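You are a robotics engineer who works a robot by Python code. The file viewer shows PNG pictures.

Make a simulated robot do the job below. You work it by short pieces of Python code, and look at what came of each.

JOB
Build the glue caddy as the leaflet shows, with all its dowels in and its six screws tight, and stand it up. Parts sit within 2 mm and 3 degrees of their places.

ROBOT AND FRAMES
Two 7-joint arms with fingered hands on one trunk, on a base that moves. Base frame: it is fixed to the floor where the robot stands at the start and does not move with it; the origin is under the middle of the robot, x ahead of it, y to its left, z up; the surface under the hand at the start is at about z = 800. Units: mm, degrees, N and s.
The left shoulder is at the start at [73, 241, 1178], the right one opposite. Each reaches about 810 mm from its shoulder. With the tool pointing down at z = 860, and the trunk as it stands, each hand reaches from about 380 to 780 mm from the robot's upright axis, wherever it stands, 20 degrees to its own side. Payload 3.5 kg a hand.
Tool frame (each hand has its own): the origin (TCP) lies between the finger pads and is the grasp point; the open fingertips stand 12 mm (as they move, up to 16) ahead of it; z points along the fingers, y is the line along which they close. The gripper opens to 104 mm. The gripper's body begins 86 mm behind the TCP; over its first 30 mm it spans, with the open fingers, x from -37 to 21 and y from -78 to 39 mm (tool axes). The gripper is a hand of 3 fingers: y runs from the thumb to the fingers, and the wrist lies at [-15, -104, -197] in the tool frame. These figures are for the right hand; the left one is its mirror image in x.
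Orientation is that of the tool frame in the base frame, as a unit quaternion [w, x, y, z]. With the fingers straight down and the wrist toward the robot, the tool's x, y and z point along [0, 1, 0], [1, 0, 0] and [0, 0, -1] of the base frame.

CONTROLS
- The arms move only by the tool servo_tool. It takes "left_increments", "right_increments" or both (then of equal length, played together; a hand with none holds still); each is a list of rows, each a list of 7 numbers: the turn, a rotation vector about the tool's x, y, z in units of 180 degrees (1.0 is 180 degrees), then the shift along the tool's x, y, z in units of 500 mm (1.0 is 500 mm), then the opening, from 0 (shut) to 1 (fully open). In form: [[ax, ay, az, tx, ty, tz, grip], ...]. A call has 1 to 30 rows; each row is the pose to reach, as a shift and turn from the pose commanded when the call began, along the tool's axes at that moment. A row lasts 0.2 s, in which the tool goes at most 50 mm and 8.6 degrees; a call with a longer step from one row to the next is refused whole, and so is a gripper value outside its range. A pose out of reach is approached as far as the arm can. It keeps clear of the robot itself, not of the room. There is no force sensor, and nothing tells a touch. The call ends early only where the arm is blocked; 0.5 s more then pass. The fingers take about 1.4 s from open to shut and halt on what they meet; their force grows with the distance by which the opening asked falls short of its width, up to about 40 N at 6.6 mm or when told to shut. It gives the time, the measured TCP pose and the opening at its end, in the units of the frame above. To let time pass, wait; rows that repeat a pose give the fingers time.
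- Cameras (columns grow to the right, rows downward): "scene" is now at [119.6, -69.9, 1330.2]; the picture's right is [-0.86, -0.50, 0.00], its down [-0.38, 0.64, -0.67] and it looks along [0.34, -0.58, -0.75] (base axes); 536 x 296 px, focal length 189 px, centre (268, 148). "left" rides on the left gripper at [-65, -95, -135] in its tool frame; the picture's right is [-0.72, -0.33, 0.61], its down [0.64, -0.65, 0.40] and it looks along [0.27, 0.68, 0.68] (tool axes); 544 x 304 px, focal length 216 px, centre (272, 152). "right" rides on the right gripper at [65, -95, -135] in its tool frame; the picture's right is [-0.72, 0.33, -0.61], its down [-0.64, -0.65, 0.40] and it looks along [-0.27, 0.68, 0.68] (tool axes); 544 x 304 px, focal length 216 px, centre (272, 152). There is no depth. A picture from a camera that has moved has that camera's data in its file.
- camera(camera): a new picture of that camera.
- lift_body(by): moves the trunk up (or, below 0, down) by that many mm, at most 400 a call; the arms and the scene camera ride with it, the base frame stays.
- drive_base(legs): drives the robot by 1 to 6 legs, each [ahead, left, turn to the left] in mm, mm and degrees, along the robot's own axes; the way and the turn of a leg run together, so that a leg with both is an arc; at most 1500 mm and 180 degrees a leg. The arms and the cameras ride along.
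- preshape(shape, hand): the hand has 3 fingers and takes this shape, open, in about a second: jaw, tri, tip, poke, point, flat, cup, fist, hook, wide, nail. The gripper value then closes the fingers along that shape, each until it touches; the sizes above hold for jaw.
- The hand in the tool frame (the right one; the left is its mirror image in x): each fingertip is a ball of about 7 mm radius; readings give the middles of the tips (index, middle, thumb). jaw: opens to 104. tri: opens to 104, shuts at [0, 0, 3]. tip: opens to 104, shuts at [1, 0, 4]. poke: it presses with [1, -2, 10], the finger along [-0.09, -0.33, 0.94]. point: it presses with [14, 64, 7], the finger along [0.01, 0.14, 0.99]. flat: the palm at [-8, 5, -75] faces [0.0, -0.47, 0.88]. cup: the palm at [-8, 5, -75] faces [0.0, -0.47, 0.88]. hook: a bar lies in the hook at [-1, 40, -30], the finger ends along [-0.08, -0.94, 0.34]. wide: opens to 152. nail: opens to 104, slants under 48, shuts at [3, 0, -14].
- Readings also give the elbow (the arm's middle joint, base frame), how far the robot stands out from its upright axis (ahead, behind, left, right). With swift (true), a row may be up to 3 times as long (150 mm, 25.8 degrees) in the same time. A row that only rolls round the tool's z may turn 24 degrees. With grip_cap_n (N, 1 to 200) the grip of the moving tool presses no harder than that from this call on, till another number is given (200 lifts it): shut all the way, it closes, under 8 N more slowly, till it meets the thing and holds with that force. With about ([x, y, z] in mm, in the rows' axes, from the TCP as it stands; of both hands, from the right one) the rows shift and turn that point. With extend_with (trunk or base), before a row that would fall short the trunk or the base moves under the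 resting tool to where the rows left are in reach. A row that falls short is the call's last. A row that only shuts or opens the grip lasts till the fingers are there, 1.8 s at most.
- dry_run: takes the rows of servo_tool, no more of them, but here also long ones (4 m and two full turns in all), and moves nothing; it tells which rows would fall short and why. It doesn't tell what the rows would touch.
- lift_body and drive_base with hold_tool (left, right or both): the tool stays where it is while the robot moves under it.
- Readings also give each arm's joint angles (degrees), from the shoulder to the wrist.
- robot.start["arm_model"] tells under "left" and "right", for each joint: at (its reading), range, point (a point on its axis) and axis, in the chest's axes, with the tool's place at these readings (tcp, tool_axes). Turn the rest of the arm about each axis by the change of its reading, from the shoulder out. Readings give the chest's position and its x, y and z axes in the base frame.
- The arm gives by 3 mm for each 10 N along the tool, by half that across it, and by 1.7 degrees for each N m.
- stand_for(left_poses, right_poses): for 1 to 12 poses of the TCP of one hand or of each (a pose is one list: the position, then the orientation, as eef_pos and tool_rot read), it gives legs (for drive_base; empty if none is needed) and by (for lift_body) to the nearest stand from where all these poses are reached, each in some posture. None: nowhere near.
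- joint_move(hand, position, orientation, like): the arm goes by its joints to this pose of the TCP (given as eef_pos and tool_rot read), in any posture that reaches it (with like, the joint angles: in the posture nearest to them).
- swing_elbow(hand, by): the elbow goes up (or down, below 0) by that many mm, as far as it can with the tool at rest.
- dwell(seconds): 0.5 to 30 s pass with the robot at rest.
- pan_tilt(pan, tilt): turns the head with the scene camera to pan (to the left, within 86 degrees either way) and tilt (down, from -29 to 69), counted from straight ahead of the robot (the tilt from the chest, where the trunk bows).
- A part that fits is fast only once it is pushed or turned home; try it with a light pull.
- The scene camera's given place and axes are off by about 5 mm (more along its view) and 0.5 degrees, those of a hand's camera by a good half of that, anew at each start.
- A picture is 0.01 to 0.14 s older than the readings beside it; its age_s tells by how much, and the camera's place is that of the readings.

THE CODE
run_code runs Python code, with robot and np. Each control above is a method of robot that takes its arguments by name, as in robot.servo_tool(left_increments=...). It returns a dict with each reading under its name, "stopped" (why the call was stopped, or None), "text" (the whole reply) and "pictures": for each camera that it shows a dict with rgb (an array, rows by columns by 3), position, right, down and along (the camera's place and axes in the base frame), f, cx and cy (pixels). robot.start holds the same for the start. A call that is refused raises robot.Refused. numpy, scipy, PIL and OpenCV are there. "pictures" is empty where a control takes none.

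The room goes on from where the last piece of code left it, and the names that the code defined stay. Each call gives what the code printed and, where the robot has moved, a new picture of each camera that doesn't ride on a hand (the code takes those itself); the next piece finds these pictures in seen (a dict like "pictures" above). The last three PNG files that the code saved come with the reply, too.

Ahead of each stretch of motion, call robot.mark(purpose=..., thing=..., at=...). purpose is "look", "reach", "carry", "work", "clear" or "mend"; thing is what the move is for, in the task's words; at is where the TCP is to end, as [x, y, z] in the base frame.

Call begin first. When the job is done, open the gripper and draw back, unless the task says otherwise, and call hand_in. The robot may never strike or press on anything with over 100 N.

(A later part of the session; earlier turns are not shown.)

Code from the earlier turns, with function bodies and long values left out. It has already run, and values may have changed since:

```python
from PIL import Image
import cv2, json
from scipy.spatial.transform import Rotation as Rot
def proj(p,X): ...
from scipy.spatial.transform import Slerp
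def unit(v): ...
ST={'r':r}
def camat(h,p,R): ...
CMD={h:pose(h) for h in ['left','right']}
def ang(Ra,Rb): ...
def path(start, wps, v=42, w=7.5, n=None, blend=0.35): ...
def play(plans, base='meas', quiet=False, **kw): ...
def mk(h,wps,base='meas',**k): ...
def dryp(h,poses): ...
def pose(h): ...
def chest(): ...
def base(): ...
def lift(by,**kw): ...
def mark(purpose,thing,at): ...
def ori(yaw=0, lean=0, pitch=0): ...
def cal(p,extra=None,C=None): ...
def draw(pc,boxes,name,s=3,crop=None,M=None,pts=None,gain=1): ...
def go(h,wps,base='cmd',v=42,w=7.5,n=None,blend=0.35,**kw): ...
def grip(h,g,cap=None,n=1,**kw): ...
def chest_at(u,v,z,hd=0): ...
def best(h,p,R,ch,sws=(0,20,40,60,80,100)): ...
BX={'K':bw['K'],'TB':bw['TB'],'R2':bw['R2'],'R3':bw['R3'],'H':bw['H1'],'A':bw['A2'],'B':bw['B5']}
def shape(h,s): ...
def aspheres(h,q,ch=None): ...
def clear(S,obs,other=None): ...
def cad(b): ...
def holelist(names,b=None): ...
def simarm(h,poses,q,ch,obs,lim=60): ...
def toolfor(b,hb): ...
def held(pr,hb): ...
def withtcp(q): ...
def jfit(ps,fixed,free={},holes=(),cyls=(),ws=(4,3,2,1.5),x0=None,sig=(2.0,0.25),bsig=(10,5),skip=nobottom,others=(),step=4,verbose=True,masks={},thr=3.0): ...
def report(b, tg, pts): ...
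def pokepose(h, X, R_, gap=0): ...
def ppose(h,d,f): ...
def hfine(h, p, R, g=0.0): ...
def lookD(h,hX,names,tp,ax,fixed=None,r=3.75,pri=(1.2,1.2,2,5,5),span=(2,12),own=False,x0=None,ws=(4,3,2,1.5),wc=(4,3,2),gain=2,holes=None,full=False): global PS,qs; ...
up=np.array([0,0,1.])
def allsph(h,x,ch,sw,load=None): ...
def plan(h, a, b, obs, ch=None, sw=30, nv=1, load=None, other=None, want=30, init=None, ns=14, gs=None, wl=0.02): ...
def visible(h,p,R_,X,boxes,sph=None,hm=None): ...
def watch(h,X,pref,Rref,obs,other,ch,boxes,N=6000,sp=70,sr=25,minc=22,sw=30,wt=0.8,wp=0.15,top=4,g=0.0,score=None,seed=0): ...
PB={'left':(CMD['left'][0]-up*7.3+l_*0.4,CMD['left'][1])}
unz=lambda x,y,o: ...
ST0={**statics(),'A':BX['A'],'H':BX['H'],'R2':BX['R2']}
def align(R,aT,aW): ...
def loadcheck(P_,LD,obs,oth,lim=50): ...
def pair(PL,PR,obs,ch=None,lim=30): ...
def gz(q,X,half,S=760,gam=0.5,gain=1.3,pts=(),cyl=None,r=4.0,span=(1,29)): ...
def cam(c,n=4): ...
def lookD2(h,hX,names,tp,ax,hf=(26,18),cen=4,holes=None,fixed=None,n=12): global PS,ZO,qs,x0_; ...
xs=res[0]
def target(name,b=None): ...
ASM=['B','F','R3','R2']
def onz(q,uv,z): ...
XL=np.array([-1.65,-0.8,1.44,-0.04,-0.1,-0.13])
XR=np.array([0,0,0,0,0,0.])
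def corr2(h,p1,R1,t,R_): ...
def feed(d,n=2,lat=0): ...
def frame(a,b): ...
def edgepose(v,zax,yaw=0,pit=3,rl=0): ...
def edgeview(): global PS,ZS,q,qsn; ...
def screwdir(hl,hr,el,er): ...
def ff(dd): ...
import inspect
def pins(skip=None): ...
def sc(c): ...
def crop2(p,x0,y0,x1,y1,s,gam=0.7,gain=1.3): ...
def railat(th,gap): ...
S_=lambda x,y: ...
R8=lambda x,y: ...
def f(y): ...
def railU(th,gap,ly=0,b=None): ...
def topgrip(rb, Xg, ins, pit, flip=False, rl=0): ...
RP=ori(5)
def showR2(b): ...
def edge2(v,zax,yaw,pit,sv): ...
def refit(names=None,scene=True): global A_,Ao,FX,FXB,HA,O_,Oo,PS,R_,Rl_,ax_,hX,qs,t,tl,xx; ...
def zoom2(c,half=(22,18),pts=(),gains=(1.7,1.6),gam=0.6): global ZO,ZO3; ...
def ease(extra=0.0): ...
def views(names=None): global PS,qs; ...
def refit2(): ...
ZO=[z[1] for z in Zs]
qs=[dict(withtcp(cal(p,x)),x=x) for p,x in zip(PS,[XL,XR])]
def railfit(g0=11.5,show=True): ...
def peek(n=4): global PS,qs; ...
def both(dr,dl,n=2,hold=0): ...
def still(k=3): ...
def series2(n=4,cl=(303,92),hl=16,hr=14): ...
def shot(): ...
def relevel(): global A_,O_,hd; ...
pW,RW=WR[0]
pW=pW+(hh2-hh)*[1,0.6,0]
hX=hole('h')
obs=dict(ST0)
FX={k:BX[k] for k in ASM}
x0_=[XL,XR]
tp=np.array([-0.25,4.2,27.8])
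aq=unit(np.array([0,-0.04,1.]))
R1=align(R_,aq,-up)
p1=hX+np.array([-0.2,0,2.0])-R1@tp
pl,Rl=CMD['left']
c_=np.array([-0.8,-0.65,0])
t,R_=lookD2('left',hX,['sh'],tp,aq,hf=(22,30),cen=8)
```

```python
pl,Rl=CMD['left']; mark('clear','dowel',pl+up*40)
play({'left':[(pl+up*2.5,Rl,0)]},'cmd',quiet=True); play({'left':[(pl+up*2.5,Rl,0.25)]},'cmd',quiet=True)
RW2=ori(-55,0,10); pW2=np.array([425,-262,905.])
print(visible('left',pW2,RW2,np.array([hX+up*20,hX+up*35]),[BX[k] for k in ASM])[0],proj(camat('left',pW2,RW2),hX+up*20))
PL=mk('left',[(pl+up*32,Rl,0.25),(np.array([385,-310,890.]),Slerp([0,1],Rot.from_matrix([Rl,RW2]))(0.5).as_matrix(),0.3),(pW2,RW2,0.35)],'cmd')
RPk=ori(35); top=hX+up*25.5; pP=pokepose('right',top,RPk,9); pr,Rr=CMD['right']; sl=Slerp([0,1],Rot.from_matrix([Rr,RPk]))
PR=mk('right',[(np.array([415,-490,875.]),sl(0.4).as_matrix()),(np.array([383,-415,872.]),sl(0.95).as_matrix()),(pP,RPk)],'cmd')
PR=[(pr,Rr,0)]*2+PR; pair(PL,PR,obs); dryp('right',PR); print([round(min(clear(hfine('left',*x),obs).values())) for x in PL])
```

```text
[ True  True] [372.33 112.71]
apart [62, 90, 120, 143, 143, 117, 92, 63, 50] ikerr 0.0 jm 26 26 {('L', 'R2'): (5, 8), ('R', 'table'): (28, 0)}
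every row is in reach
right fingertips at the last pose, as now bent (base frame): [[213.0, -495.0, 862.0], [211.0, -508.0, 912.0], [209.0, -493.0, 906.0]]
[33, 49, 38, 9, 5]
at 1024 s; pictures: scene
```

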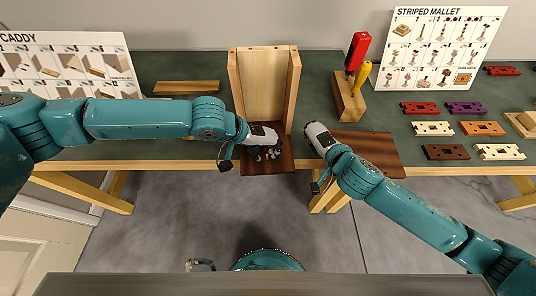

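```python
pW2=np.array([412,-222,905.]); print(visible('left',pW2,RW2,np.array([hX+up*20,hX+up*35]),[BX[k] for k in ASM])[0],proj(camat('left',pW2,RW2),hX+up*20))
PL=mk('left',[(pl+up*32,Rl,0.25),(np.array([380,-300,890.]),Slerp([0,1],Rot.from_matrix([Rl,RW2]))(0.5).as_matrix(),0.25),(pW2,RW2,0.25)],'cmd',n=7); print([round(min(clear(hfine('left',*x),obs).values())) for x in PL]); pair(PL,PR,obs)
mark('reach','dowel',pP); play({'left':PL,'right':PR},'cmd')
PS=[cam('left',8),cam('right',8)]; qs,_=jfit(PS,FX,{},holes=holelist(['sh']),ws=(3,2,1.5),x0=x0_,sig=(2,0.15)); t,R_=qs[1]['tcp']; ball=t+R_@np.array(ST['r']['right_fingertips'][0]); print(ST['r']['right_fingertips'][0],(ball-hX).round(1),(CMD['right'][0]-t).round(1))
Z=[gz(q,hX+up*22,hf,S=780,gam=0.6,gain=1.6,pts=[ball,hX],cyl=(hX-up*5,-up)) for q,hf in zip(qs,(45,30))]; ZO=[z[1] for z in Z]; Image.fromarray(np.hstack([z[0] for z in Z])).save('a.png')
```

```text
[ True  True] [361.76  91.95]
[28, 45, 51, 43, 31, 40, 49]
apart [62, 80, 105, 126, 139, 143, 130, 100, 84] ikerr 0.0 jm 24 26 {('L', 'B'): (28, 0), ('R', 'table'): (28, 0)}
left p [ 411.46 -222.67  906.1 ] z [ 0.1  -0.13 -0.99] y [ 0.57 -0.81  0.17] open 26.2 cmd-meas [ 0.54  0.67 -1.1 ] 0.53 q [84.7, 63.6, -94.1, 120.4, 71.0, -32.7, 6.9]
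right p [ 382.87 -386.5   864.5 ] z [ 0.   -0.01 -1.  ] y [ 0.82  0.57 -0.  ] open 0.1 cmd-meas [-1.15  2.6  -1.68] 0.64 q [45.4, 18.7, -58.2, 117.6, 23.7, -86.3, 34.2]
t 1026.7 stopped None
left [-2.59 -1.76 -0.38  0.03  0.12  0.18] [(218, 0.17), (2, 0.18), 0]
right [ 1.59  0.81 -1.24 -0.   -0.05 -0.11] [(151, 0.07), (2, 0.05), 0]
[2.7, 0.5, 3.6] [ 1.7 -0.7 42.3] [-0.9  2.2 -1.8]
at 1027 s; pictures: scene, a.png
```

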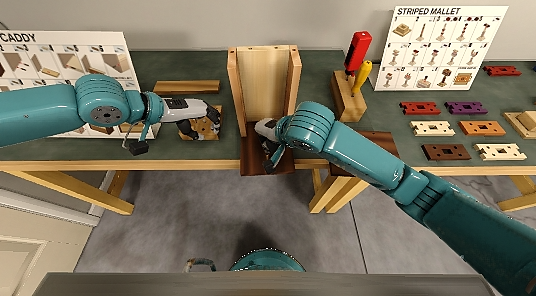

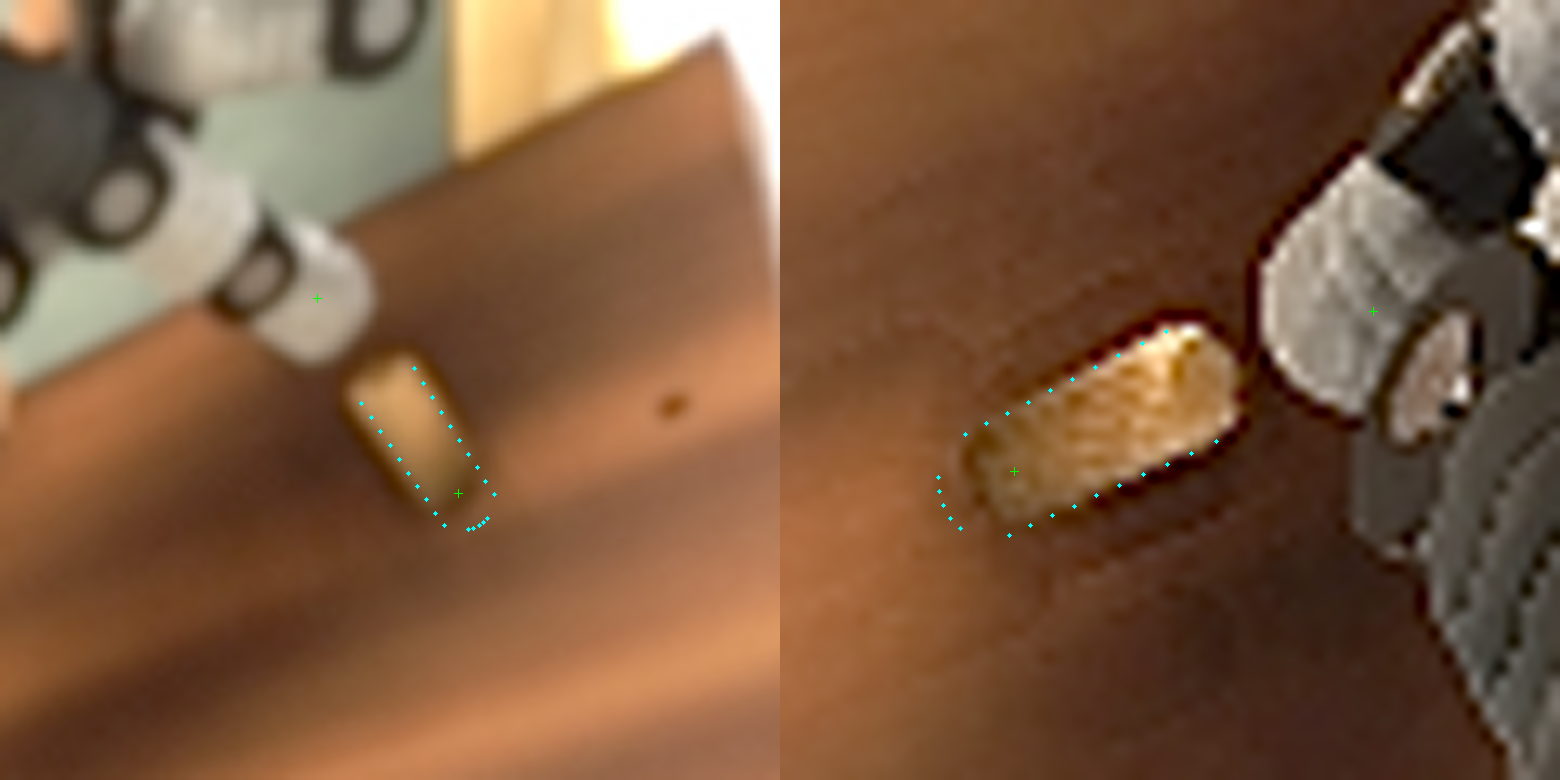

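```python
pr,Rr=CMD['right']; PB['right']=(pr+np.array([-1.3,0.9,-9.3+1.0]),Rr); mark('work','dowel',PB['right'][0]-up*8)
play({'right':[(PB['right'][0]+up*3,Rr,0),ppose('right',0,3),ppose('right',2,15),ppose('right',5,28),ppose('right',7.5,40),ppose('right',8.5,52),ppose('right',8.5,52)]},'cmd')
PS=[cam('left',8),cam('right',8)]; qs,_=jfit(PS,FX,{},holes=holelist(['sh']),ws=(3,2,1.5),x0=x0_,sig=(2,0.15)); t,R_=qs[1]['tcp']; ball=t+R_@np.array(ST['r']['right_fingertips'][0]); print(ST['r']['right_fingertips'][0],(ball-hX).round(1),(CMD['right'][0]-t).round(1))
Z=[gz(q,hX+up*16,hf,S=780,gam=0.6,gain=1.6,pts=[ball,hX,hX+up*18],cyl=(hX-up*12,-up)) for q,hf in zip(qs,(35,30))]; ZO=[z[1] for z in Z]; Image.fromarray(np.hstack([z[0] for z in Z])).save('a.png')
```

```text
right p [ 384.24 -382.08  841.9 ] z [ 0.01  0.01 -1.  ] y [0.82 0.57 0.02] open 0.1 cmd-meas [ -5.32  -1.96 -12.22] 1.09 q [43.0, 19.0, -59.3, 115.4, 20.8, -81.6, 33.8]
t 1028.5 stopped None
left [-2.68 -1.93 -0.94 -0.    0.1   0.22] [(214, 0.15), (2, 0.22), 0]
right [ 1.59  0.55 -1.33  0.01  0.03 -0.16] [(162, 0.09), (2, 0.05), 0]
[3.3, -2.7, 2.6] [ 0.2  1.9 22.7] [ -5.2  -1.7 -14.3]
at 1029 s; pictures: scene, a.png
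```

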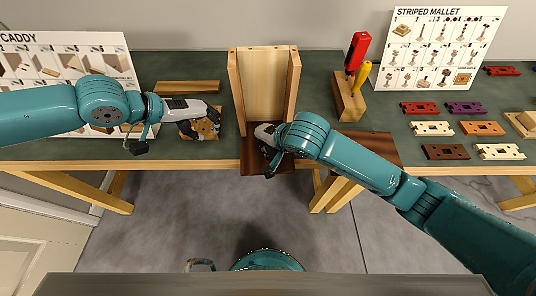

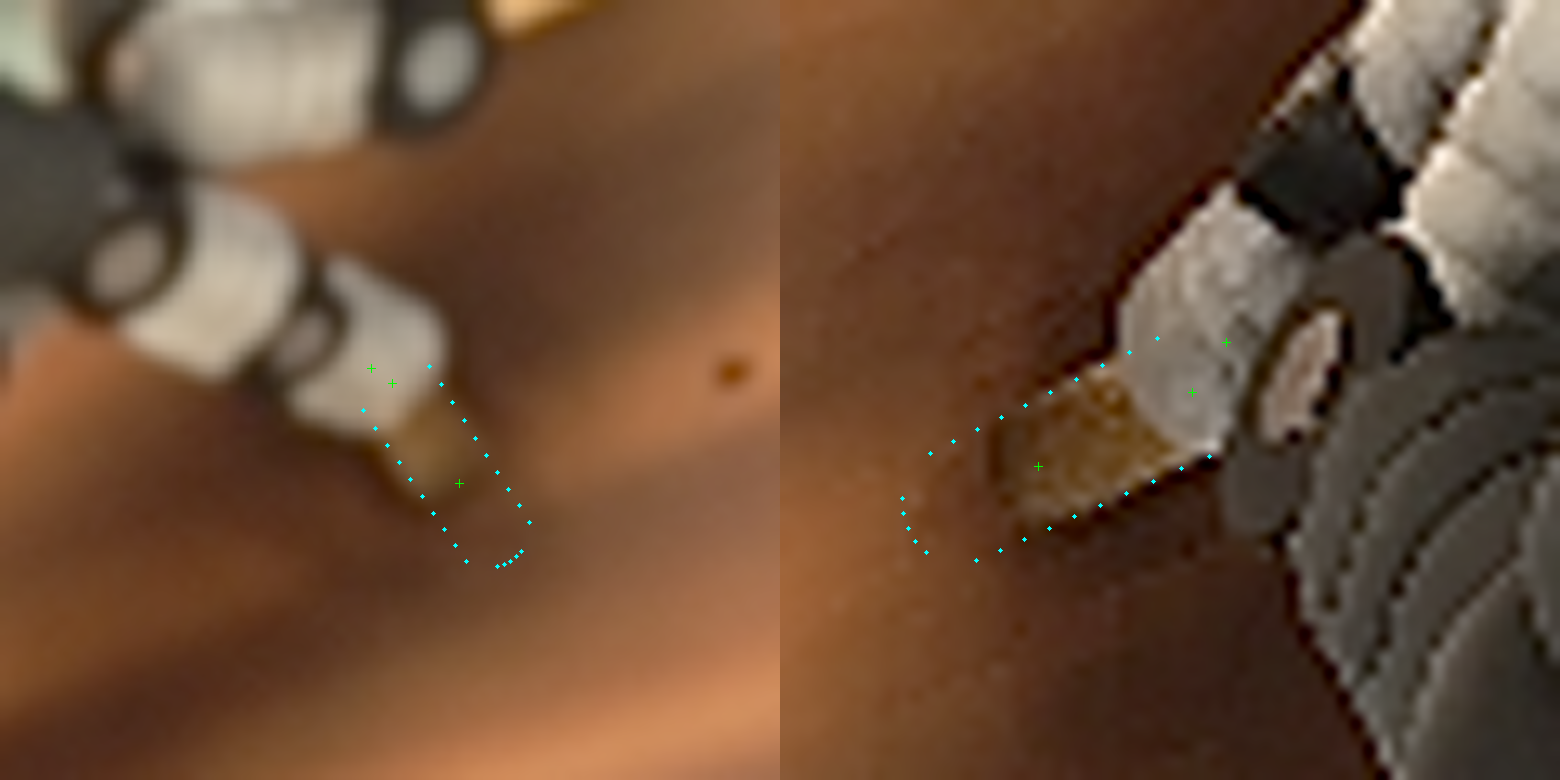

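```python
_target=target
def target(name,b=None):
    if name!='H': return _target(name,b)
    O_,A_=cad(b or BX['B']); l_,Z_,X_=A_.T; return O_+A_@[0,180,125],np.array([-Z_,-X_,l_]).T,(60,250,18)
print(base(),BX['H'])
cH,RH,_=BX['H']; yawH=np.degrees(np.arctan2(RH[1,0],RH[0,0])); RHp=ori(yawH,15); pHp=cH+up*2.5
hbH=(RHp.T@(cH-pHp),RHp.T@RH,(60,250,18)); pPl,RPl=toolfor(target('H'),hbH); print(pPl.round(1),RPl.round(2))
O_,A_=cad(BX['B']); HD=np.degrees(np.arctan2(-A_[1,1],-A_[0,1])); topH=O_+A_@[0,165,250]
for bu in (-48,-20,0):
    c_=chest_at(bu,-382,0); print('base',bu,'pick',round(allsph('left',(pHp,RHp,0.8),c_,30)[1]),best('left',pHp,RHp,c_)[:1],'place',round(allsph('left',(pPl,RPl,0.5),c_,30)[1]),best('left',pPl,RPl,c_)[:2])
    for yw,pt in ((25,10),(45,15),(60,20)):
        R1=ori(HD+yw,0,pt); p1=pokepose('right',topH+up*12,R1,0); print('   poke',yw,pt,round(allsph('right',(p1,R1,0),c_,30)[1]),best('right',p1,R1,c_)[:2])
```

```text
(array([ -48.21, -382.4 ,    0.  ]), -0.29999999999999716) (array([706.9, -66.8, 809.2]), array([[ 1.  , -0.03,  0.  ],
       [ 0.03,  1.  ,  0.  ],
       [ 0.  ,  0.  ,  1.  ]]), (60, 250, 18))
[ 364.2 -381.4  943.6] [[-0.01  1.    0.06]
 [ 0.26  0.06 -0.96]
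 [-0.97  0.   -0.26]]
base -48 pick 1141 [] place 1002 []
   poke 25 10 1296 []
   poke 45 15 1283 []
   poke 60 20 1272 []
base -20 pick 1128 [] place 997 []
   poke 25 10 1293 []
   poke 45 15 1279 []
   poke 60 20 1267 []
base 0 pick 1120 [] place 995 []
   poke 25 10 1290 []
   poke 45 15 1276 []
   poke 60 20 1264 []
at 1029 s; pictures: none, as the robot has not moved
```

```python
for bu,zc in ((-48,1090),(-48,1186),(-48,1280),(-5,1186)):
    c_=chest_at(bu,-382,zc); print('base',bu,zc,'pick',round(allsph('left',(pHp,RHp,0.8),c_,30)[1]),best('left',pHp,RHp,c_)[:1],'place',round(allsph('left',(pPl,RPl,0.5),c_,30)[1]),best('left',pPl,RPl,c_)[:2])
    for yw,pt in ((25,10),(45,20),(60,25)):
        R1=ori(HD+yw,0,pt); p1=pokepose('right',topH+up*12,R1,0); print('   poke',yw,pt,round(allsph('right',(p1,R1,0),c_,30)[1]),best('right',p1,R1,c_)[:2])
```

```text
base -48 1090 pick 554 [(46, 60, array([ 83.,  23., -57.,  48.,  33., -64.,  20.]))] place 226 []
   poke 25 10 320 [(19, 100, array([132.,  28., -77., 125.,  80., -82.,  75.])), (15, 80, array([ 114.,   21.,  -59.,  125.,   72., -100.,   70.]))]
   poke 45 20 293 [(13, 60, array([ 96.,  25., -44., 131.,  67., -91.,  47.])), (13, 80, array([113.,  36., -62., 131.,  73., -73.,  53.]))]
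   poke 60 25 302 [(15, 40, array([ 81.,  20., -30., 129.,  71., -89.,  24.])), (15, 60, array([ 93.,  34., -45., 129.,  77., -71.,  29.]))]
base -48 1186 pick 610 [] place 310 [(17, 0, array([ -2.,   2., -13., 127.,  47., -52.,  39.])), (17, 0, array([  -2.,    2.,  -13.,  127., -133.,   52., -141.]))]
   poke 25 10 305 [(15, 80, array([ 98.,  26., -71., 129.,  56., -90.,  70.])), (15, 100, array([117.,  29., -90., 129.,  63., -74.,  79.]))]
   poke 45 20 286 [(11, 40, array([ 62.,  18., -37., 133.,  47., -93.,  28.])), (11, 60, array([ 75.,  30., -52., 133.,  53., -79.,  40.]))]
   poke 60 25 304 [(15, 20, array([ 50.,   8., -21., 129.,  55., -94.,   1.])), (15, 40, array([ 58.,  24., -33., 129.,  62., -78.,  11.]))]
base -48 1280 pick 665 [] place 393 [(37, 20, array([  0.,  17., -25., 107.,  63., -26.,  29.])), (37, 40, array([  9.,  30., -42., 107.,  47., -12.,  58.]))]
   poke 25 10 312 [(17, 60, array([ 66.,  23., -63., 127.,  33., -92.,  55.])), (17, 80, array([ 84.,  28., -81., 127.,  40., -81.,  69.]))]
   poke 45 20 304 [(15, 0, array([ 26.,  -8., -19., 129.,  23., -97., -13.])), (15, 20, array([ 33.,   8., -29., 129.,  32., -88.,   3.]))]
   poke 60 25 328 [(21, 20, array([ 32.,  11., -23., 123.,  51., -81., -13.])), (21, 40, array([ 41.,  26., -36., 123.,  56., -66.,  -2.]))]
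base -5 1186 pick 569 [(35, 40, array([ 66.,  14., -37.,  37.,  15., -53.,  13.]))] place 279 [(10, 0, array([-10.,   5., -15., 134.,  45., -49.,  40.])), (10, 0, array([ -10.,    5.,  -15.,  134., -135.,   49., -140.]))]
   poke 25 10 271 [(8, 80, array([ 98.,  24., -69., 136.,  57., -97.,  77.])), (8, 100, array([117.,  27., -87., 136.,  63., -80.,  86.]))]
   poke 45 20 248 [(3, 40, array([  61.,   16.,  -38.,  141.,   46., -100.,   34.])), (3, 60, array([ 75.,  29., -52., 141.,  51., -85.,  47.]))]
   poke 60 25 263 [(6, 20, array([ 48.,   8., -22., 138.,  54., -98.,   7.])), (6, 40, array([ 56.,  24., -33., 138.,  60., -82.,  18.]))]
at 1029 s; pictures: none, as the robot has not moved
```

```python
chL=chest_at(-48.2,-382.4,1101,-0.3); ch=chest()
obs={k:v for k,v in ST0.items() if k!='H'}; obs.update({k:BX[k] for k in ASM})
LH=np.array([[*(hbH[0]+hbH[1]@[x,y,0]),12] for x in (-20,0,20) for y in np.linspace(-115,115,11)])
pMid=np.array([600,-125,925.]); pl,Rl=CMD['left']
P1=mk('left',[(np.array([500,-175,925.]),Slerp([0,1],Rot.from_matrix([Rl,RHp]))(0.6).as_matrix()),(pMid,RHp)],'cmd'); q=simarm('left',P1,np.array(ST['r']['left_joint angles']),ch,obs)
q=simarm('left',[P1[-1]]*3,q,chL,obs)
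P2=path(P1[-1],[(pHp+up*60+[-10,-12,0],RHp,0.85),(pHp,RHp,0.85)]); q=simarm('left',P2,q,chL,obs)
Rm1=ori(yawH,-15); m1=(np.array([640,-165,965.]),Rm1,0.55)
P3=path((pHp,RHp,0.55),[(pHp+up*45+[0,-15,0],RHp,0.55),m1]); q=simarm('left',P3,q,chL,obs); loadcheck(P3[1:],LH,obs,None)
q=simarm('left',[m1]*3,q,ch,obs)
b=(pPl+up*30,RPl,0.55); sl=Slerp([0,1],Rot.from_matrix([Rm1,RPl]))
VL=plan('left',m1,b,obs,load=LH,want=30,init=[(np.array([520,-190,1000.]),sl(0.5).as_matrix(),0.55),(np.array([385,-240,1000.]),sl(0.9).as_matrix(),0.55)],ns=18)
P4=path(m1,VL); q=simarm('left',P4,q,ch,obs); loadcheck(P4,LH,obs,None)
```

```text
n 10 err 0.0 jm 24 [ 91.  36. -90.  81.  47. -71.  50.] sw 89 elbow [ 280.   11. 1147.] {'R2': (44, 9)}
 n 3 err 0.0 jm 33 [102.  41. -85.  92.  52. -82.  49.] sw 86 elbow [ 300.   33. 1096.] {'R2': (44, 2)}
 n 6 err 0.0 jm 36 [ 92.  25. -86.  44.  53. -55.  28.] sw 87 elbow [ 334.  -42. 1045.] {'table': (15, 5), 'leaflet': (34, 5), 'leafbase': (50, 5), 'Kp': (55, 2), 'R2': (51, 0)}
 n 7 err 0.0 jm 44 [ 99.  41. -72.  79.  70. -67.  44.] sw 76 elbow [ 299.   35. 1087.] {'table': (34, 0), 'leaflet': (41, 0)}
load {'table': (44, 0), 'leafbase': (45, 0), 'strut': (28, 0)}
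 n 3 err 0.0 jm 59 [ 87.  36. -75.  68.  69. -55.  40.] sw 79 elbow [ 278.   12. 1139.] {}
via [([521.0, -185.0, 1000.0], 1), ([374.0, -242.0, 1003.0], 1)] viol 0.0
 n 13 err 0.0 jm 9 [ 20.  39. -43. 132.  18. -32. 100.] sw 47 elbow [ 94.  31. 945.] {}
load {'table': (46, 12), 'Kp': (30, 6), 'B': (28, 12), 'F': (45, 2), 'R2': (28, 2)}
at 1029 s; pictures: none, as the robot has not moved
```

```python
tH=target('H'); obsH=dict(obs); obsH['Ht']=(tH[0]+up*15,tH[1],(60,280,18))
othI=np.vstack([hfine('left',pPl+up*20,RPl,0.55),allsph('left',(pPl+up*20,RPl,0.55),ch,30)[0][-6:]])
def sc(c):
    d=c['position']-hX; az=np.degrees(np.arctan2(d[1],d[0]))%360; el=np.degrees(np.arctan2(d[2],np.hypot(d[0],d[1])))
    return 2*max(0,228-az)+3*max(0,el-25)+3*max(0,10-el)
Xw=[O_+A_@x for x in ([-5,165,2],[-10,211,2],[-10,149,2],[-10,211,90],[-10,149,90])]
WR2=watch('right',Xw,pW,RW,obsH,othI,ch,[BX[k] for k in ASM],score=sc,g=0.0,wt=0.4,sp=50,sr=20,minc=25)
for p_,R_ in WR2:
    c=camat('right',p_,R_); print([proj(c,x).round().tolist() for x in Xw],round(allsph('right',(p_,R_,0),chL,30)[1]))
```

```text
183 tcp [ 429. -470.  895.] z [ 0.91  0.09 -0.41] y [0.31 0.53 0.79] cam [ 258. -476.  845.] dist 139 turn 34
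185 tcp [ 428. -467.  902.] z [ 0.89  0.25 -0.38] y [0.2  0.54 0.82] cam [ 261. -499.  848.] dist 151 turn 37
185 tcp [ 429. -467.  893.] z [ 0.9   0.12 -0.41] y [0.29 0.54 0.79] cam [ 259. -479.  844.] dist 140 turn 34
185 tcp [ 428. -474.  898.] z [ 0.9   0.1  -0.43] y [0.32 0.51 0.8 ] cam [ 256. -479.  852.] dist 142 turn 32
[[97.0, 111.0], [41.0, 61.0], [113.0, 131.0], [259.0, 19.0], [241.0, 89.0]] 270
[[89.0, 127.0], [31.0, 72.0], [105.0, 146.0], [232.0, 30.0], [228.0, 102.0]] 275
[[105.0, 114.0], [53.0, 63.0], [119.0, 133.0], [262.0, 22.0], [245.0, 92.0]] 272
[[87.0, 114.0], [22.0, 66.0], [103.0, 132.0], [244.0, 18.0], [232.0, 88.0]] 264
at 1029 s; pictures: none, as the robot has not moved
```

```python
pW,RW=WR2[2]; pr,Rr=CMD['right']; pm=pose('right')[0]; sl=Slerp([0,1],Rot.from_matrix([Rr,RW]))
PR=[(pr+(pm-pr)*0.6,Rr,0),(pm+up*4,Rr,0)]+path((pm+up*4,Rr,0),[(pm+np.array([0,-12,30]),sl(0.08).as_matrix(),0),(pW,RW,0)])
pair(P1,PR,obs); dryp('right',PR)
mark('reach','handle rail',pHp); r=play({'left':P1,'right':PR},'cmd'); print([l for l in r['text'].split('\n') if 'reach' in l or 'short' in l])
p=cam('right',8); q_,_=jfit([p],FX,{},holes=holelist(['sh']),ws=(3,2,1.5),x0=[XR],sig=(2,0.15)); Image.fromarray(gz(q_[0],hX+up*10,34,S=780,gam=0.6,gain=1.6,pts=[hX,hX+up*18],cyl=(hX-up*12,-up))[0]).save('a.png')
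```

```text
apart [95, 107, 132, 161, 166, 165, 172, 188, 210, 224, 232, 235] ikerr 0.0 jm 44 28 {('R', 'table'): (26, 0), ('R', 'B'): (8, 0), ('R', 'R3'): (27, 11)}
every row is in reach
right fingertips at the last pose, as now bent (base frame): [[224.0, -592.0, 877.0], [181.0, -592.0, 902.0], [186.0, -580.0, 894.0]]
left p [ 597.86 -124.88  925.9 ] z [-0.01  0.27 -0.96] y [1.   0.03 0.  ] open 26.2 cmd-meas [ 2.14 -0.12 -0.9 ] 0.43 q [90.4, 36.4, -89.4, 81.8, 45.9, -71.7, 50.5]
right p [ 430.32 -468.06  893.8 ] z [ 0.9   0.11 -0.41] y [0.29 0.54 0.79] open 0.1 cmd-meas [-0.94  1.14 -0.85] 0.43 q [13.0, 36.1, -51.7, 116.6, -81.0, -32.2, 76.7]
t 1031.4 stopped None
[]
right [ 0.85  0.4  -0.69  0.17  0.11 -0.05] [(319, 0.09), (2, 0.04), 0]
at 1031 s; pictures: scene, a.png
```

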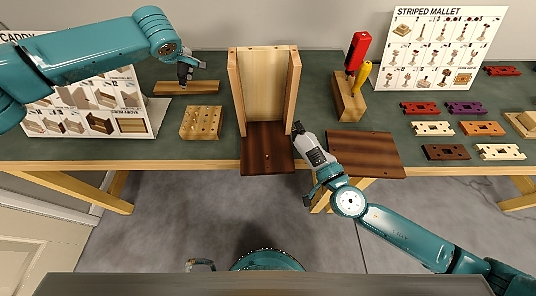

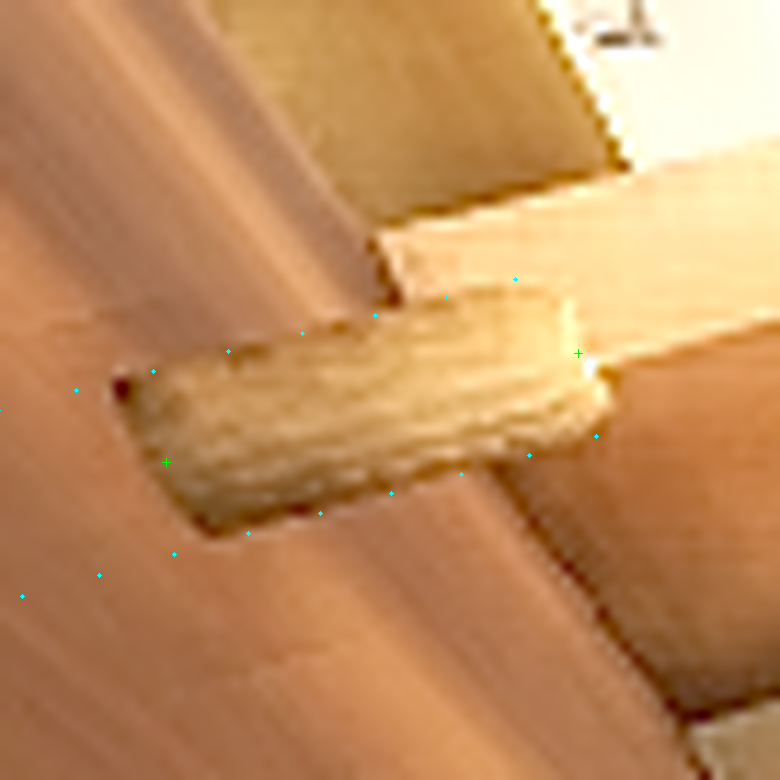

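```python
lift(-85,hold_tool='both'); print(pose('right')[0].round(1),pose('left')[0].round(1))
shape('left','jaw')
r=go('left',[(pHp+up*48+[-4,-12,0],RHp,0.88)]); print([l for l in r['text'].split('\n') if 'reach' in l or 'short' in l])
PS=[cam('left',8),cam('scene',8)]; qs,bx=jfit(PS,{'K':BX['K']},{'H':BX['H']},ws=(5,3,2,1.5),x0=[XL,xs],sig=(1.0,0.1),bsig={'H':[5,5,0.5,0.2,0.2,3]}); print(bx['H'][0].round(1),np.degrees(np.arctan2(bx['H'][1][1,0],bx['H'][1][0,0])).round(2)); t,R_=qs[0]['tcp']; print((CMD['left'][0]-t).round(1))
Image.fromarray(draw(qs[0],bx,None,2,gain=1.1)).save('a.png')
```

```text
chest [  33.3  -382.93 1099.8 ] pitch 13.2 [-194.0, 560.0] stopped None
[ 430.8 -468.1  894.2] [ 598.  -124.5  927.6]
jaw 94.5 [[-6.3, 57.4, 4.3], [10.7, 58.1, 3.6], [-0.1, -58.2, 1.4]]
left p [702.61 -78.14 855.3 ] z [-0.01  0.26 -0.97] y [1.   0.03 0.  ] open 92.4 cmd-meas [ 0.29 -0.66  4.4 ] 0.18 q [96.2, 27.1, -84.3, 50.9, 53.1, -61.3, 29.1]
t 1035.9 stopped None
[]
left [-1.16 -1.08 -0.59  0.02 -0.05  0.03] [(66, 0.11), 0, 0]
scene [ 2.04 -2.24  0.97  0.08  0.07 -0.28] [(72, 0.14), 0, 0]
H sd [0.94 0.82 0.43 0.17 0.19 0.19]
[707.8 -67.7 808.9] 1.73
[-1.2  0.7  1.8]
at 1036 s; pictures: scene, a.png
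```

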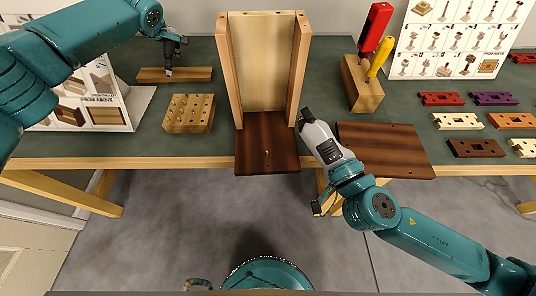

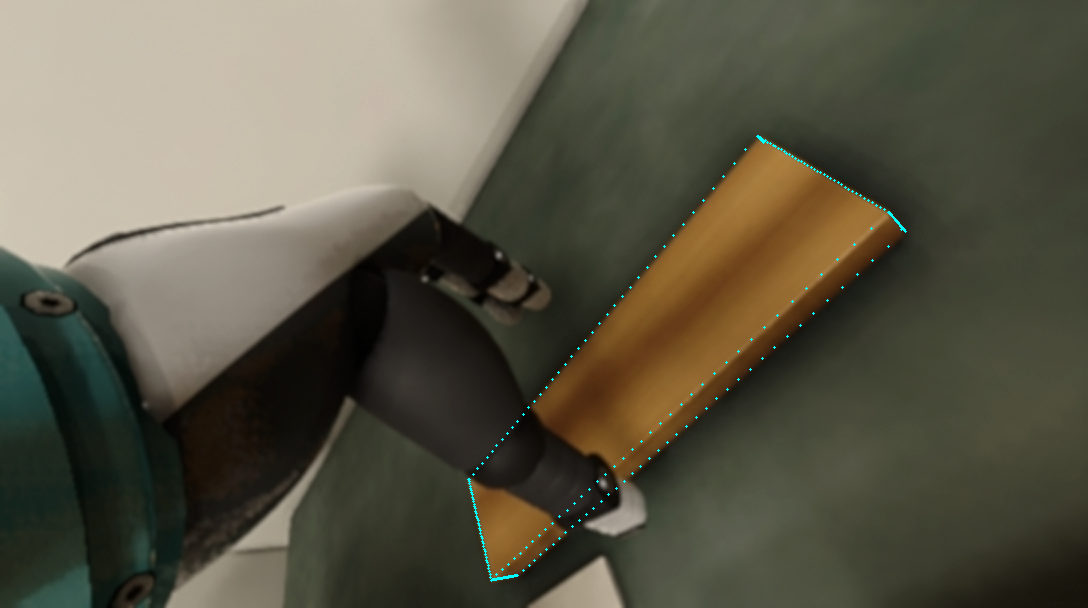

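```python
BX['H']=bx['H']; cH,RH,_=BX['H']; yawH=np.degrees(np.arctan2(RH[1,0],RH[0,0])); RHp=ori(yawH,15); pHp=np.array([cH[0]-0.5,cH[1],814.6])
p1,R1=corr2('left',pHp,RHp,t,R_)
go('left',[(p1+up*18,R1,0.84),(p1,R1,0.78)],n=4)
p=cam('left',6); q_,b_=jfit([p],{'H':BX['H']},{},ws=(4,3,2,1.5),x0=[qs[0]['x']],sig=(2,0.15)); t,R_=q_[0]['tcp']; print((t-pHp).round(1),ST['r']['left_fingertips'])
```

```text
left p [708.88 -66.84 813.4 ] z [-0.01  0.26 -0.97] y [1.   0.03 0.  ] open 83.6 cmd-meas [-2.73 -0.18  3.04] 0.31 q [91.9, 24.9, -83.9, 44.1, 52.1, -55.2, 27.1]
t 1037.1 stopped None
left [-0.93 -0.47 -0.07  0.02 -0.05  0.14] [(80, 0.07), 0, 0]
[ 2.3 -0.6 -0.5] [[-5.4, 52.1, 3.5], [10.7, 48.3, 3.9], [-0.1, -47.9, 2.9]]
at 1037 s; pictures: scene
```

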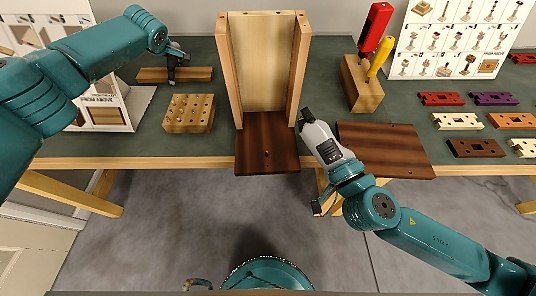

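```python
grip('left',0.0,cap=38)
p=cam('left',6); q_,b_=jfit([p],{},{'H':BX['H']},ws=(4,3,2,1.5),x0=[q_[0]['x']],sig=(0.01,0.001),bsig={'H':[5,5,0.5,0.2,0.2,3]}); t,R_=q_[0]['tcp']; hbH=(R_.T@(b_['H'][0]-t),R_.T@b_['H'][1],(60,250,18)); print(hbH[0].round(1),hbH[1].round(3))
pl,Rl=CMD['left']; mark('carry','handle rail',pPl)
r=go('left',[(pl+up*12,Rl),(pl+up*50+[0,-15,0],Rl),(m1[0],m1[1])],n=8,grip_cap_n=38); print([l for l in r['text'].split('\n') if 'reach' in l or 'short' in l],r['left_fingertips'])
lift(86,hold_tool='both'); print(pose('right')[0].round(1),pose('left')[0].round(1))
PS=[cam('left',8),cam('scene',8)]; tt=withtcp(cal(PS[0],XL))['tcp']; qs,bx=jfit(PS,{'K':BX['K'],'B':BX['B']},{'H':held(tt,hbH)},ws=(6,4,3,2,1.5),x0=[XL,xs],sig=(1.0,0.1)); t,R_=qs[0]['tcp']; hb2=(R_.T@(bx['H'][0]-t),R_.T@bx['H'][1],(60,250,18)); print(hb2[0].round(1),np.degrees(Rot.from_matrix(hb2[1]@hbH[1].T).as_rotvec()).round(1))
Image.fromarray(np.vstack([cv2.resize(draw(q,bx,None,2,gain=1.1),(1088,608)) for q in qs])).save('a.png')
```

```text
left p [708.48 -65.81 814.6 ] z [-0.01  0.26 -0.97] y [1.   0.03 0.  ] open 59.3 cmd-meas [-2.32 -1.21  1.84] 0.44 q [91.9, 25.0, -83.9, 44.2, 52.0, -55.2, 27.2]
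t 1038.9 stopped None
tips [[-5.6, 33.6, 4.4], [10.3, 34.8, 4.0], [-0.2, -39.7, 3.9]]
left [-0. -0. -0.  0. -0.  0.] [(82, 0.07), 0, 0]
H sd [0.24 0.11 0.21 0.12 0.18 0.13]
[-0.6 -2.4  5.7] [[-0.    0.96  0.26]
 [ 1.   -0.    0.  ]
 [ 0.    0.26 -0.96]]
left p [ 640.07 -164.96  962.1 ] z [ 0.01 -0.26 -0.97] y [ 1.    0.03 -0.  ] open 44.3 cmd-meas [-0.07 -0.04  2.9 ] 0.18 q [99.2, 41.5, -73.0, 79.0, 70.9, -66.2, 44.6]
t 1041.0 stopped None
[] [[-5.1, 31.7, 4.0], [10.6, 33.1, 3.6], [0.0, -35.9, 2.8]]
chest [   3.45 -382.49 1184.3 ] pitch 8.3 [-280.0, 474.0] stopped None
[ 431.5 -466.7  894.2] [ 639.8 -165.9  962.1]
left [ 0.02 -1.64  0.81  0.08  0.01 -0.01] [(180, 0.1), 0, 0]
scene [-0.44 -1.58  2.5   0.16  0.15 -0.18] [(139, 0.24), 0, 0]
H sd [0.33 0.33 0.6  0.17 0.35 0.29]
[-0.1 -2.7  5.9] [-1.3  0.2  0.3]
at 1043 s; pictures: scene, a.png
```

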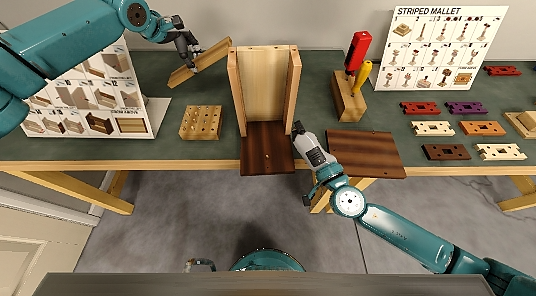

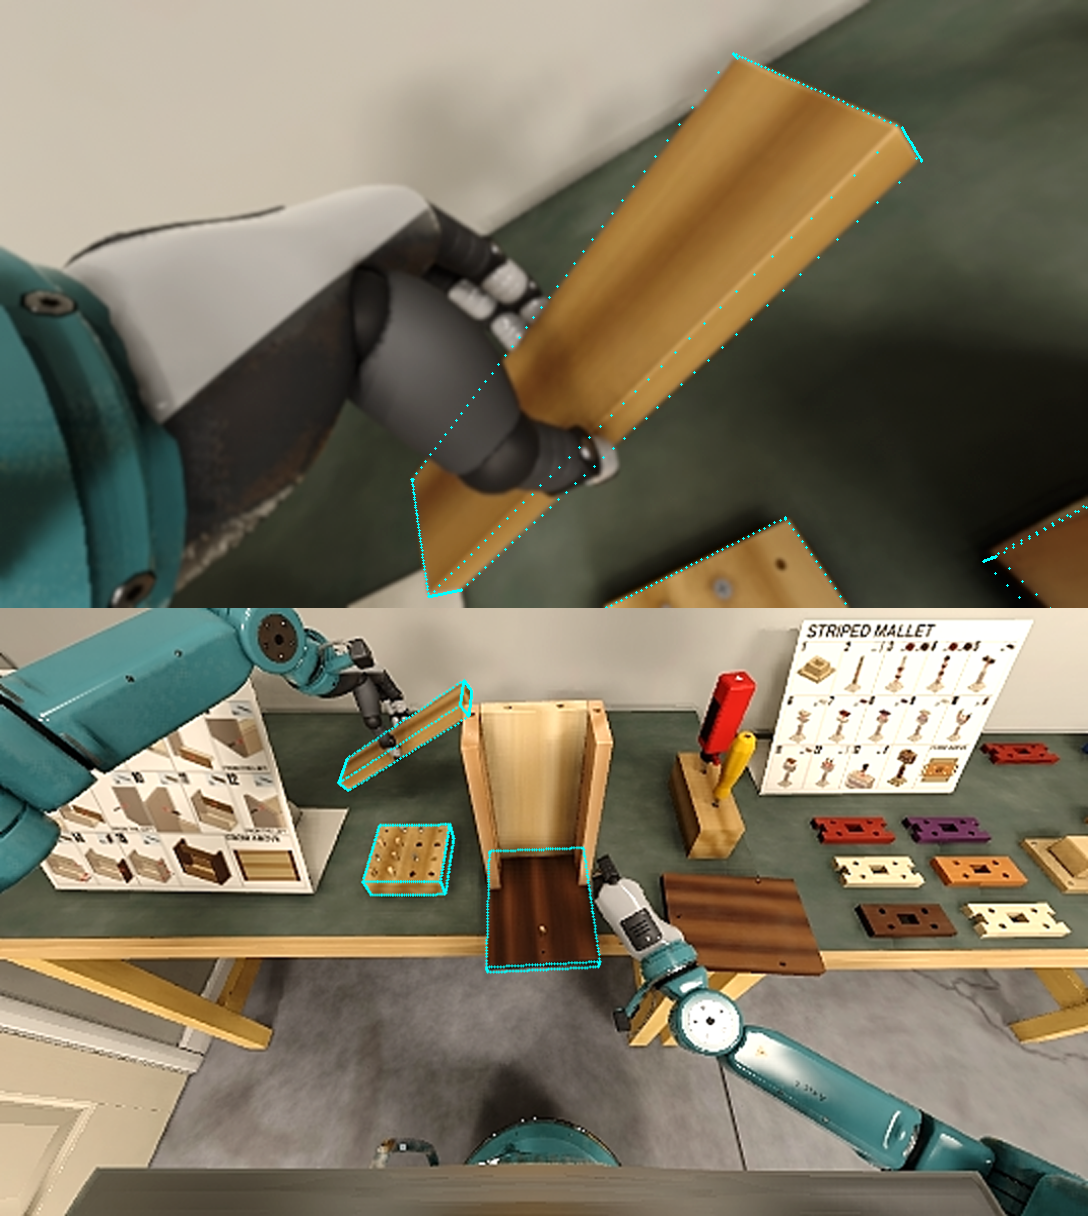

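```python
hbH=hb2; b=bx['H']; Image.fromarray(gz(qs[1],b[0]+b[1]@[0,-125,0],14,S=700,gam=0.9,gain=1.1,pts=[b[0]+b[1]@[15,-125,0]])[0]).save('a.png')
LH=np.array([[*(hbH[0]+hbH[1]@[x,y,0]),12] for x in (-20,0,20) for y in np.linspace(-115,115,11)])
pPl,RPl=toolfor(target('H'),hbH); ch=chest(); a=(*CMD['left'],0.55); bb=(pPl+up*27,RPl,0.55); sl=Slerp([0,1],Rot.from_matrix([a[1],RPl]))
qr=np.array(ST['r']['right_joint angles']); othR=np.vstack([hfine('right',*pose('right'),0.0),aspheres('right',qr,ch)])
VL=plan('left',a,bb,obs,load=LH,other=othR,want=32,init=[(np.array([520,-185,1000.]),sl(0.5).as_matrix(),0.55),(np.array([380,-240,1003.]),sl(0.9).as_matrix(),0.55),(pPl+up*42+[0,25,0],RPl,0.55)],ns=18)
P4=path(a,VL,v=36,w=6.5); q=simarm('left',P4,np.array(ST['r']['left_joint angles']),ch,obs); loadcheck(P4,LH,obs,othR); P4=[(x[0],x[1],0) for x in P4]; dryp('left',P4)
```

```text
via [([524.0, -177.0, 1002.0], 2), ([373.0, -240.0, 1009.0], 0), ([364.0, -353.0, 986.0], 0)] viol 0.0
 n 15 err 0.0 jm 8 [ 23.  41. -46. 131.  19. -30. 103.] sw 51 elbow [105.  42. 954.] {}
load {'table': (43, 14), 'Kp': (32, 7), 'B': (25, 14), 'F': (48, 2), 'R2': (33, 2), 'other': (41, 14)}
every row is in reach
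left fingertips at the last pose, as now bent (base frame): [[231.0, -502.0, 975.0], [233.0, -499.0, 960.0], [167.0, -478.0, 970.0]]
at 1043 s; pictures: scene, a.png
```

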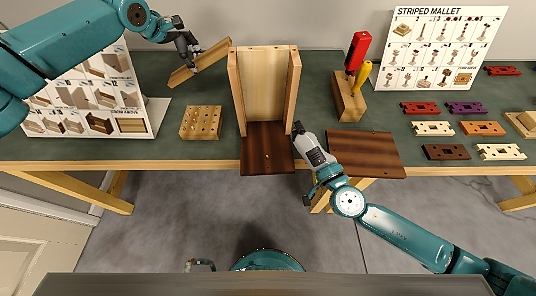

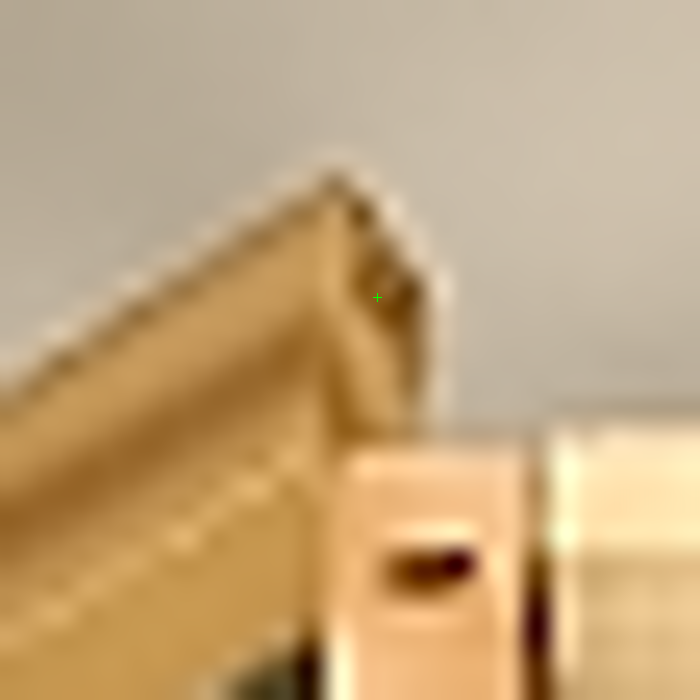

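```python
r=play({'left':P4},'cmd',grip_cap_n=38); print([l for l in r['text'].split('\n') if 'reach' in l or 'short' in l],r['left_fingertips'])
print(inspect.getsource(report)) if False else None
X0=[XL,XR,xs]; HP={'dowel':(15,125,0),'screw':(-15,125,0),'top':(15,-125,0)}
try: print(RP)
except Exception as e: print(e)
def lookH(x0=None,free=True):
    global qs,bx,X0,PS,t,R_,hbH
    PS=[cam('left',8),cam('right',8),cam('scene',8)]; b=held(withtcp(cal(PS[0],X0[0]))['tcp'],hbH)
    qs,bx=jfit(PS,FX,{'H':b},holes=holelist(['sh']) if (A_.T@(b[0]-O_))[2]>135 else (),ws=(4,3,2,1.5),x0=X0,sig=(1.5,0.15),verbose=False); X0=[q['x'] for q in qs]; b=bx['H']
    for k,v in HP.items(): print(k,(A_.T@(b[0]+b[1]@v-O_)-[0,195 if k=='screw' else 165,0]).round(2),end='  ')
    t,R_=qs[0]['tcp']; h2=(R_.T@(b[0]-t),R_.T@b[1],hbH[2]); print('\nin hand',(h2[0]-hbH[0]).round(1),np.degrees(Rot.from_matrix(h2[1]@hbH[1].T).as_rotvec()).round(1),'cmd-true',(CMD['left'][0]-t).round(1),ST['r']['left_fingertips']); hbH=h2
    Image.fromarray(np.vstack([draw(p,bx,None,2,gain=1.3) for p in qs[:2]])).save('a.png')
lookH()
```

```text
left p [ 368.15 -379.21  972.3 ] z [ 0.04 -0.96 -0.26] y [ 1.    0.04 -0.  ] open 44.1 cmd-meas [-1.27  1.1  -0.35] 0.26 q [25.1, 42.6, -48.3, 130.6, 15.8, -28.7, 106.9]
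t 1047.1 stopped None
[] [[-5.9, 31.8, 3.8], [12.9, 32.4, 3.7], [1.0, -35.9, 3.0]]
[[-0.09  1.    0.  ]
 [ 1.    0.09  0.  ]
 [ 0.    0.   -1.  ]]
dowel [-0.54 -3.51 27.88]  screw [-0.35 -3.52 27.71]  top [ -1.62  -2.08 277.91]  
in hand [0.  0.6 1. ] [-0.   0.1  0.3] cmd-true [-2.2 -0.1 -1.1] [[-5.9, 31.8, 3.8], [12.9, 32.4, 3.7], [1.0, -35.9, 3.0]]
at 1047 s; pictures: scene, a.png
```

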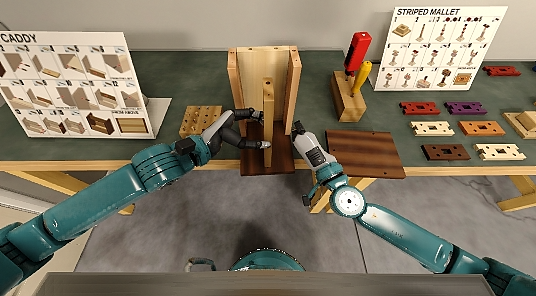

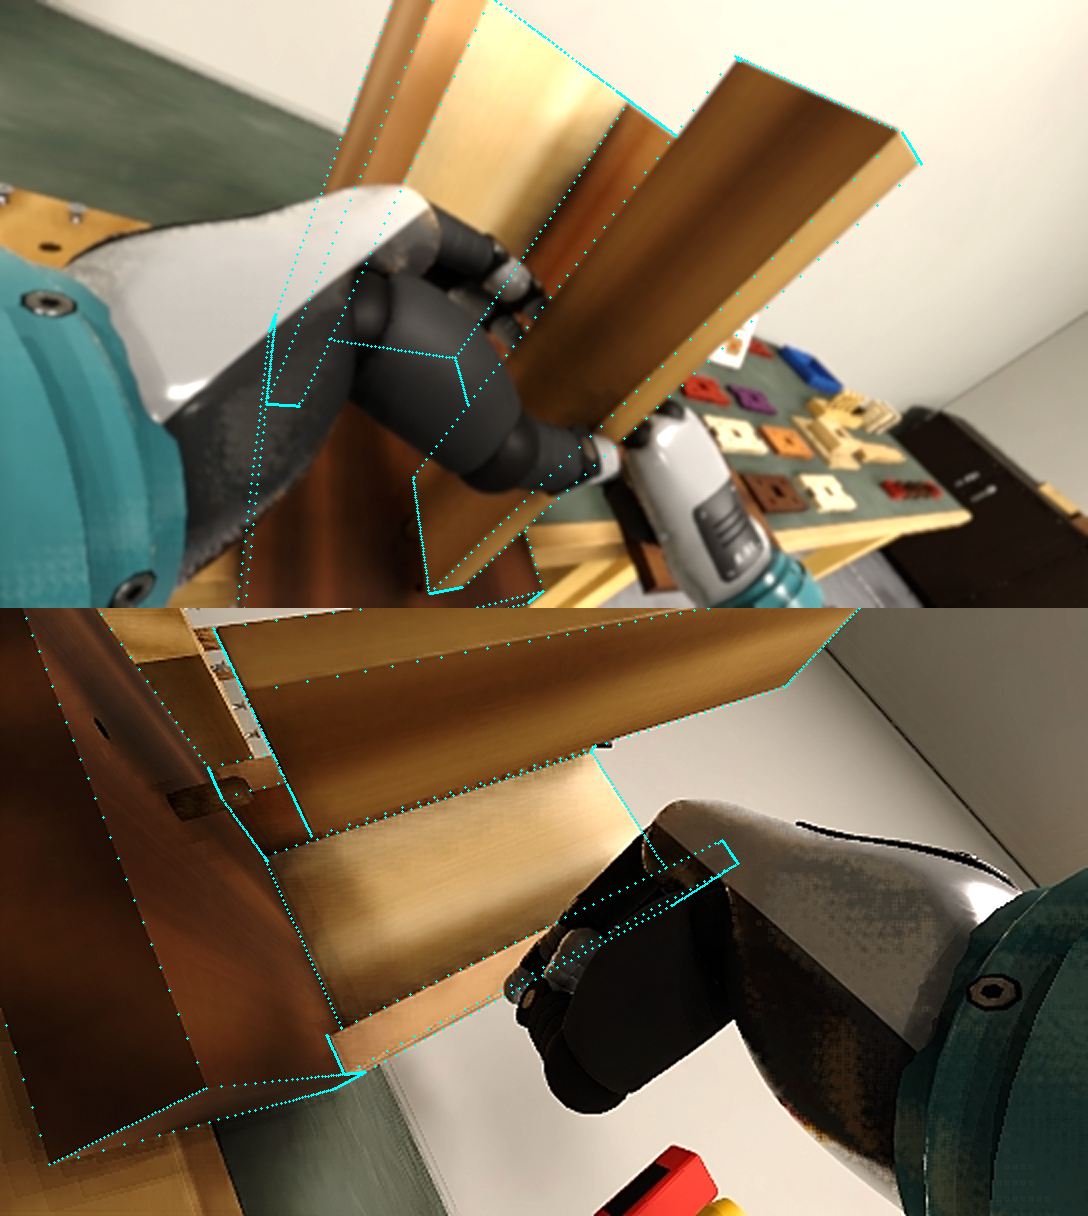

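```python
import inspect
print(pose('left'),pose('right'))
```

```text
(array([ 368.15, -379.21,  972.3 ]), array([[-0.01,  1.  ,  0.04],
       [ 0.26,  0.04, -0.96],
       [-0.97, -0.  , -0.26]])) (array([ 431.68, -466.87,  894.6 ]), array([[-0.31,  0.29,  0.91],
       [ 0.83,  0.54,  0.11],
       [-0.46,  0.79, -0.41]]))
at 1047 s; pictures: none, as the robot has not moved
```

```python
p1,R1=toolfor(target('H'),hbH)
O_,A_=cad(BX['B'])
print(p1,t,(A_.T@(p1-t)).round(1),ang(R1,R_))
pc,Rc=corr2('left',p1+[0,0,21],R1,t,R_)
mark('carry','handle rail',p1)
r=go('left',[(pc,Rc)],n=3)
lookH()
```

```text
[ 366.28 -377.14  945.23] [ 369.06 -377.99  973.09] [  1.    2.8 -27.9] 0.5434298619063556
left p [ 364.74 -377.65  965.1 ] z [ 0.04 -0.97 -0.25] y [ 1.    0.05 -0.01] open 43.8 cmd-meas [-0.63  0.39 -0.01] 0.15 q [23.0, 42.7, -47.8, 130.5, 14.8, -27.6, 107.0]
t 1048.0 stopped None
dowel [-0.3   2.93 22.53]  screw [-0.45  2.91 23.05]  top [  1.07  -1.4  272.54]  
in hand [-0.8 -0.   0.1] [-0.1 -0.1 -0.8] cmd-true [-1.3 -0.7 -2.1] [[-7.4, 32.7, 3.5], [11.5, 31.4, 4.1], [-1.2, -36.3, 3.3]]
at 1048 s; pictures: scene, a.png
```

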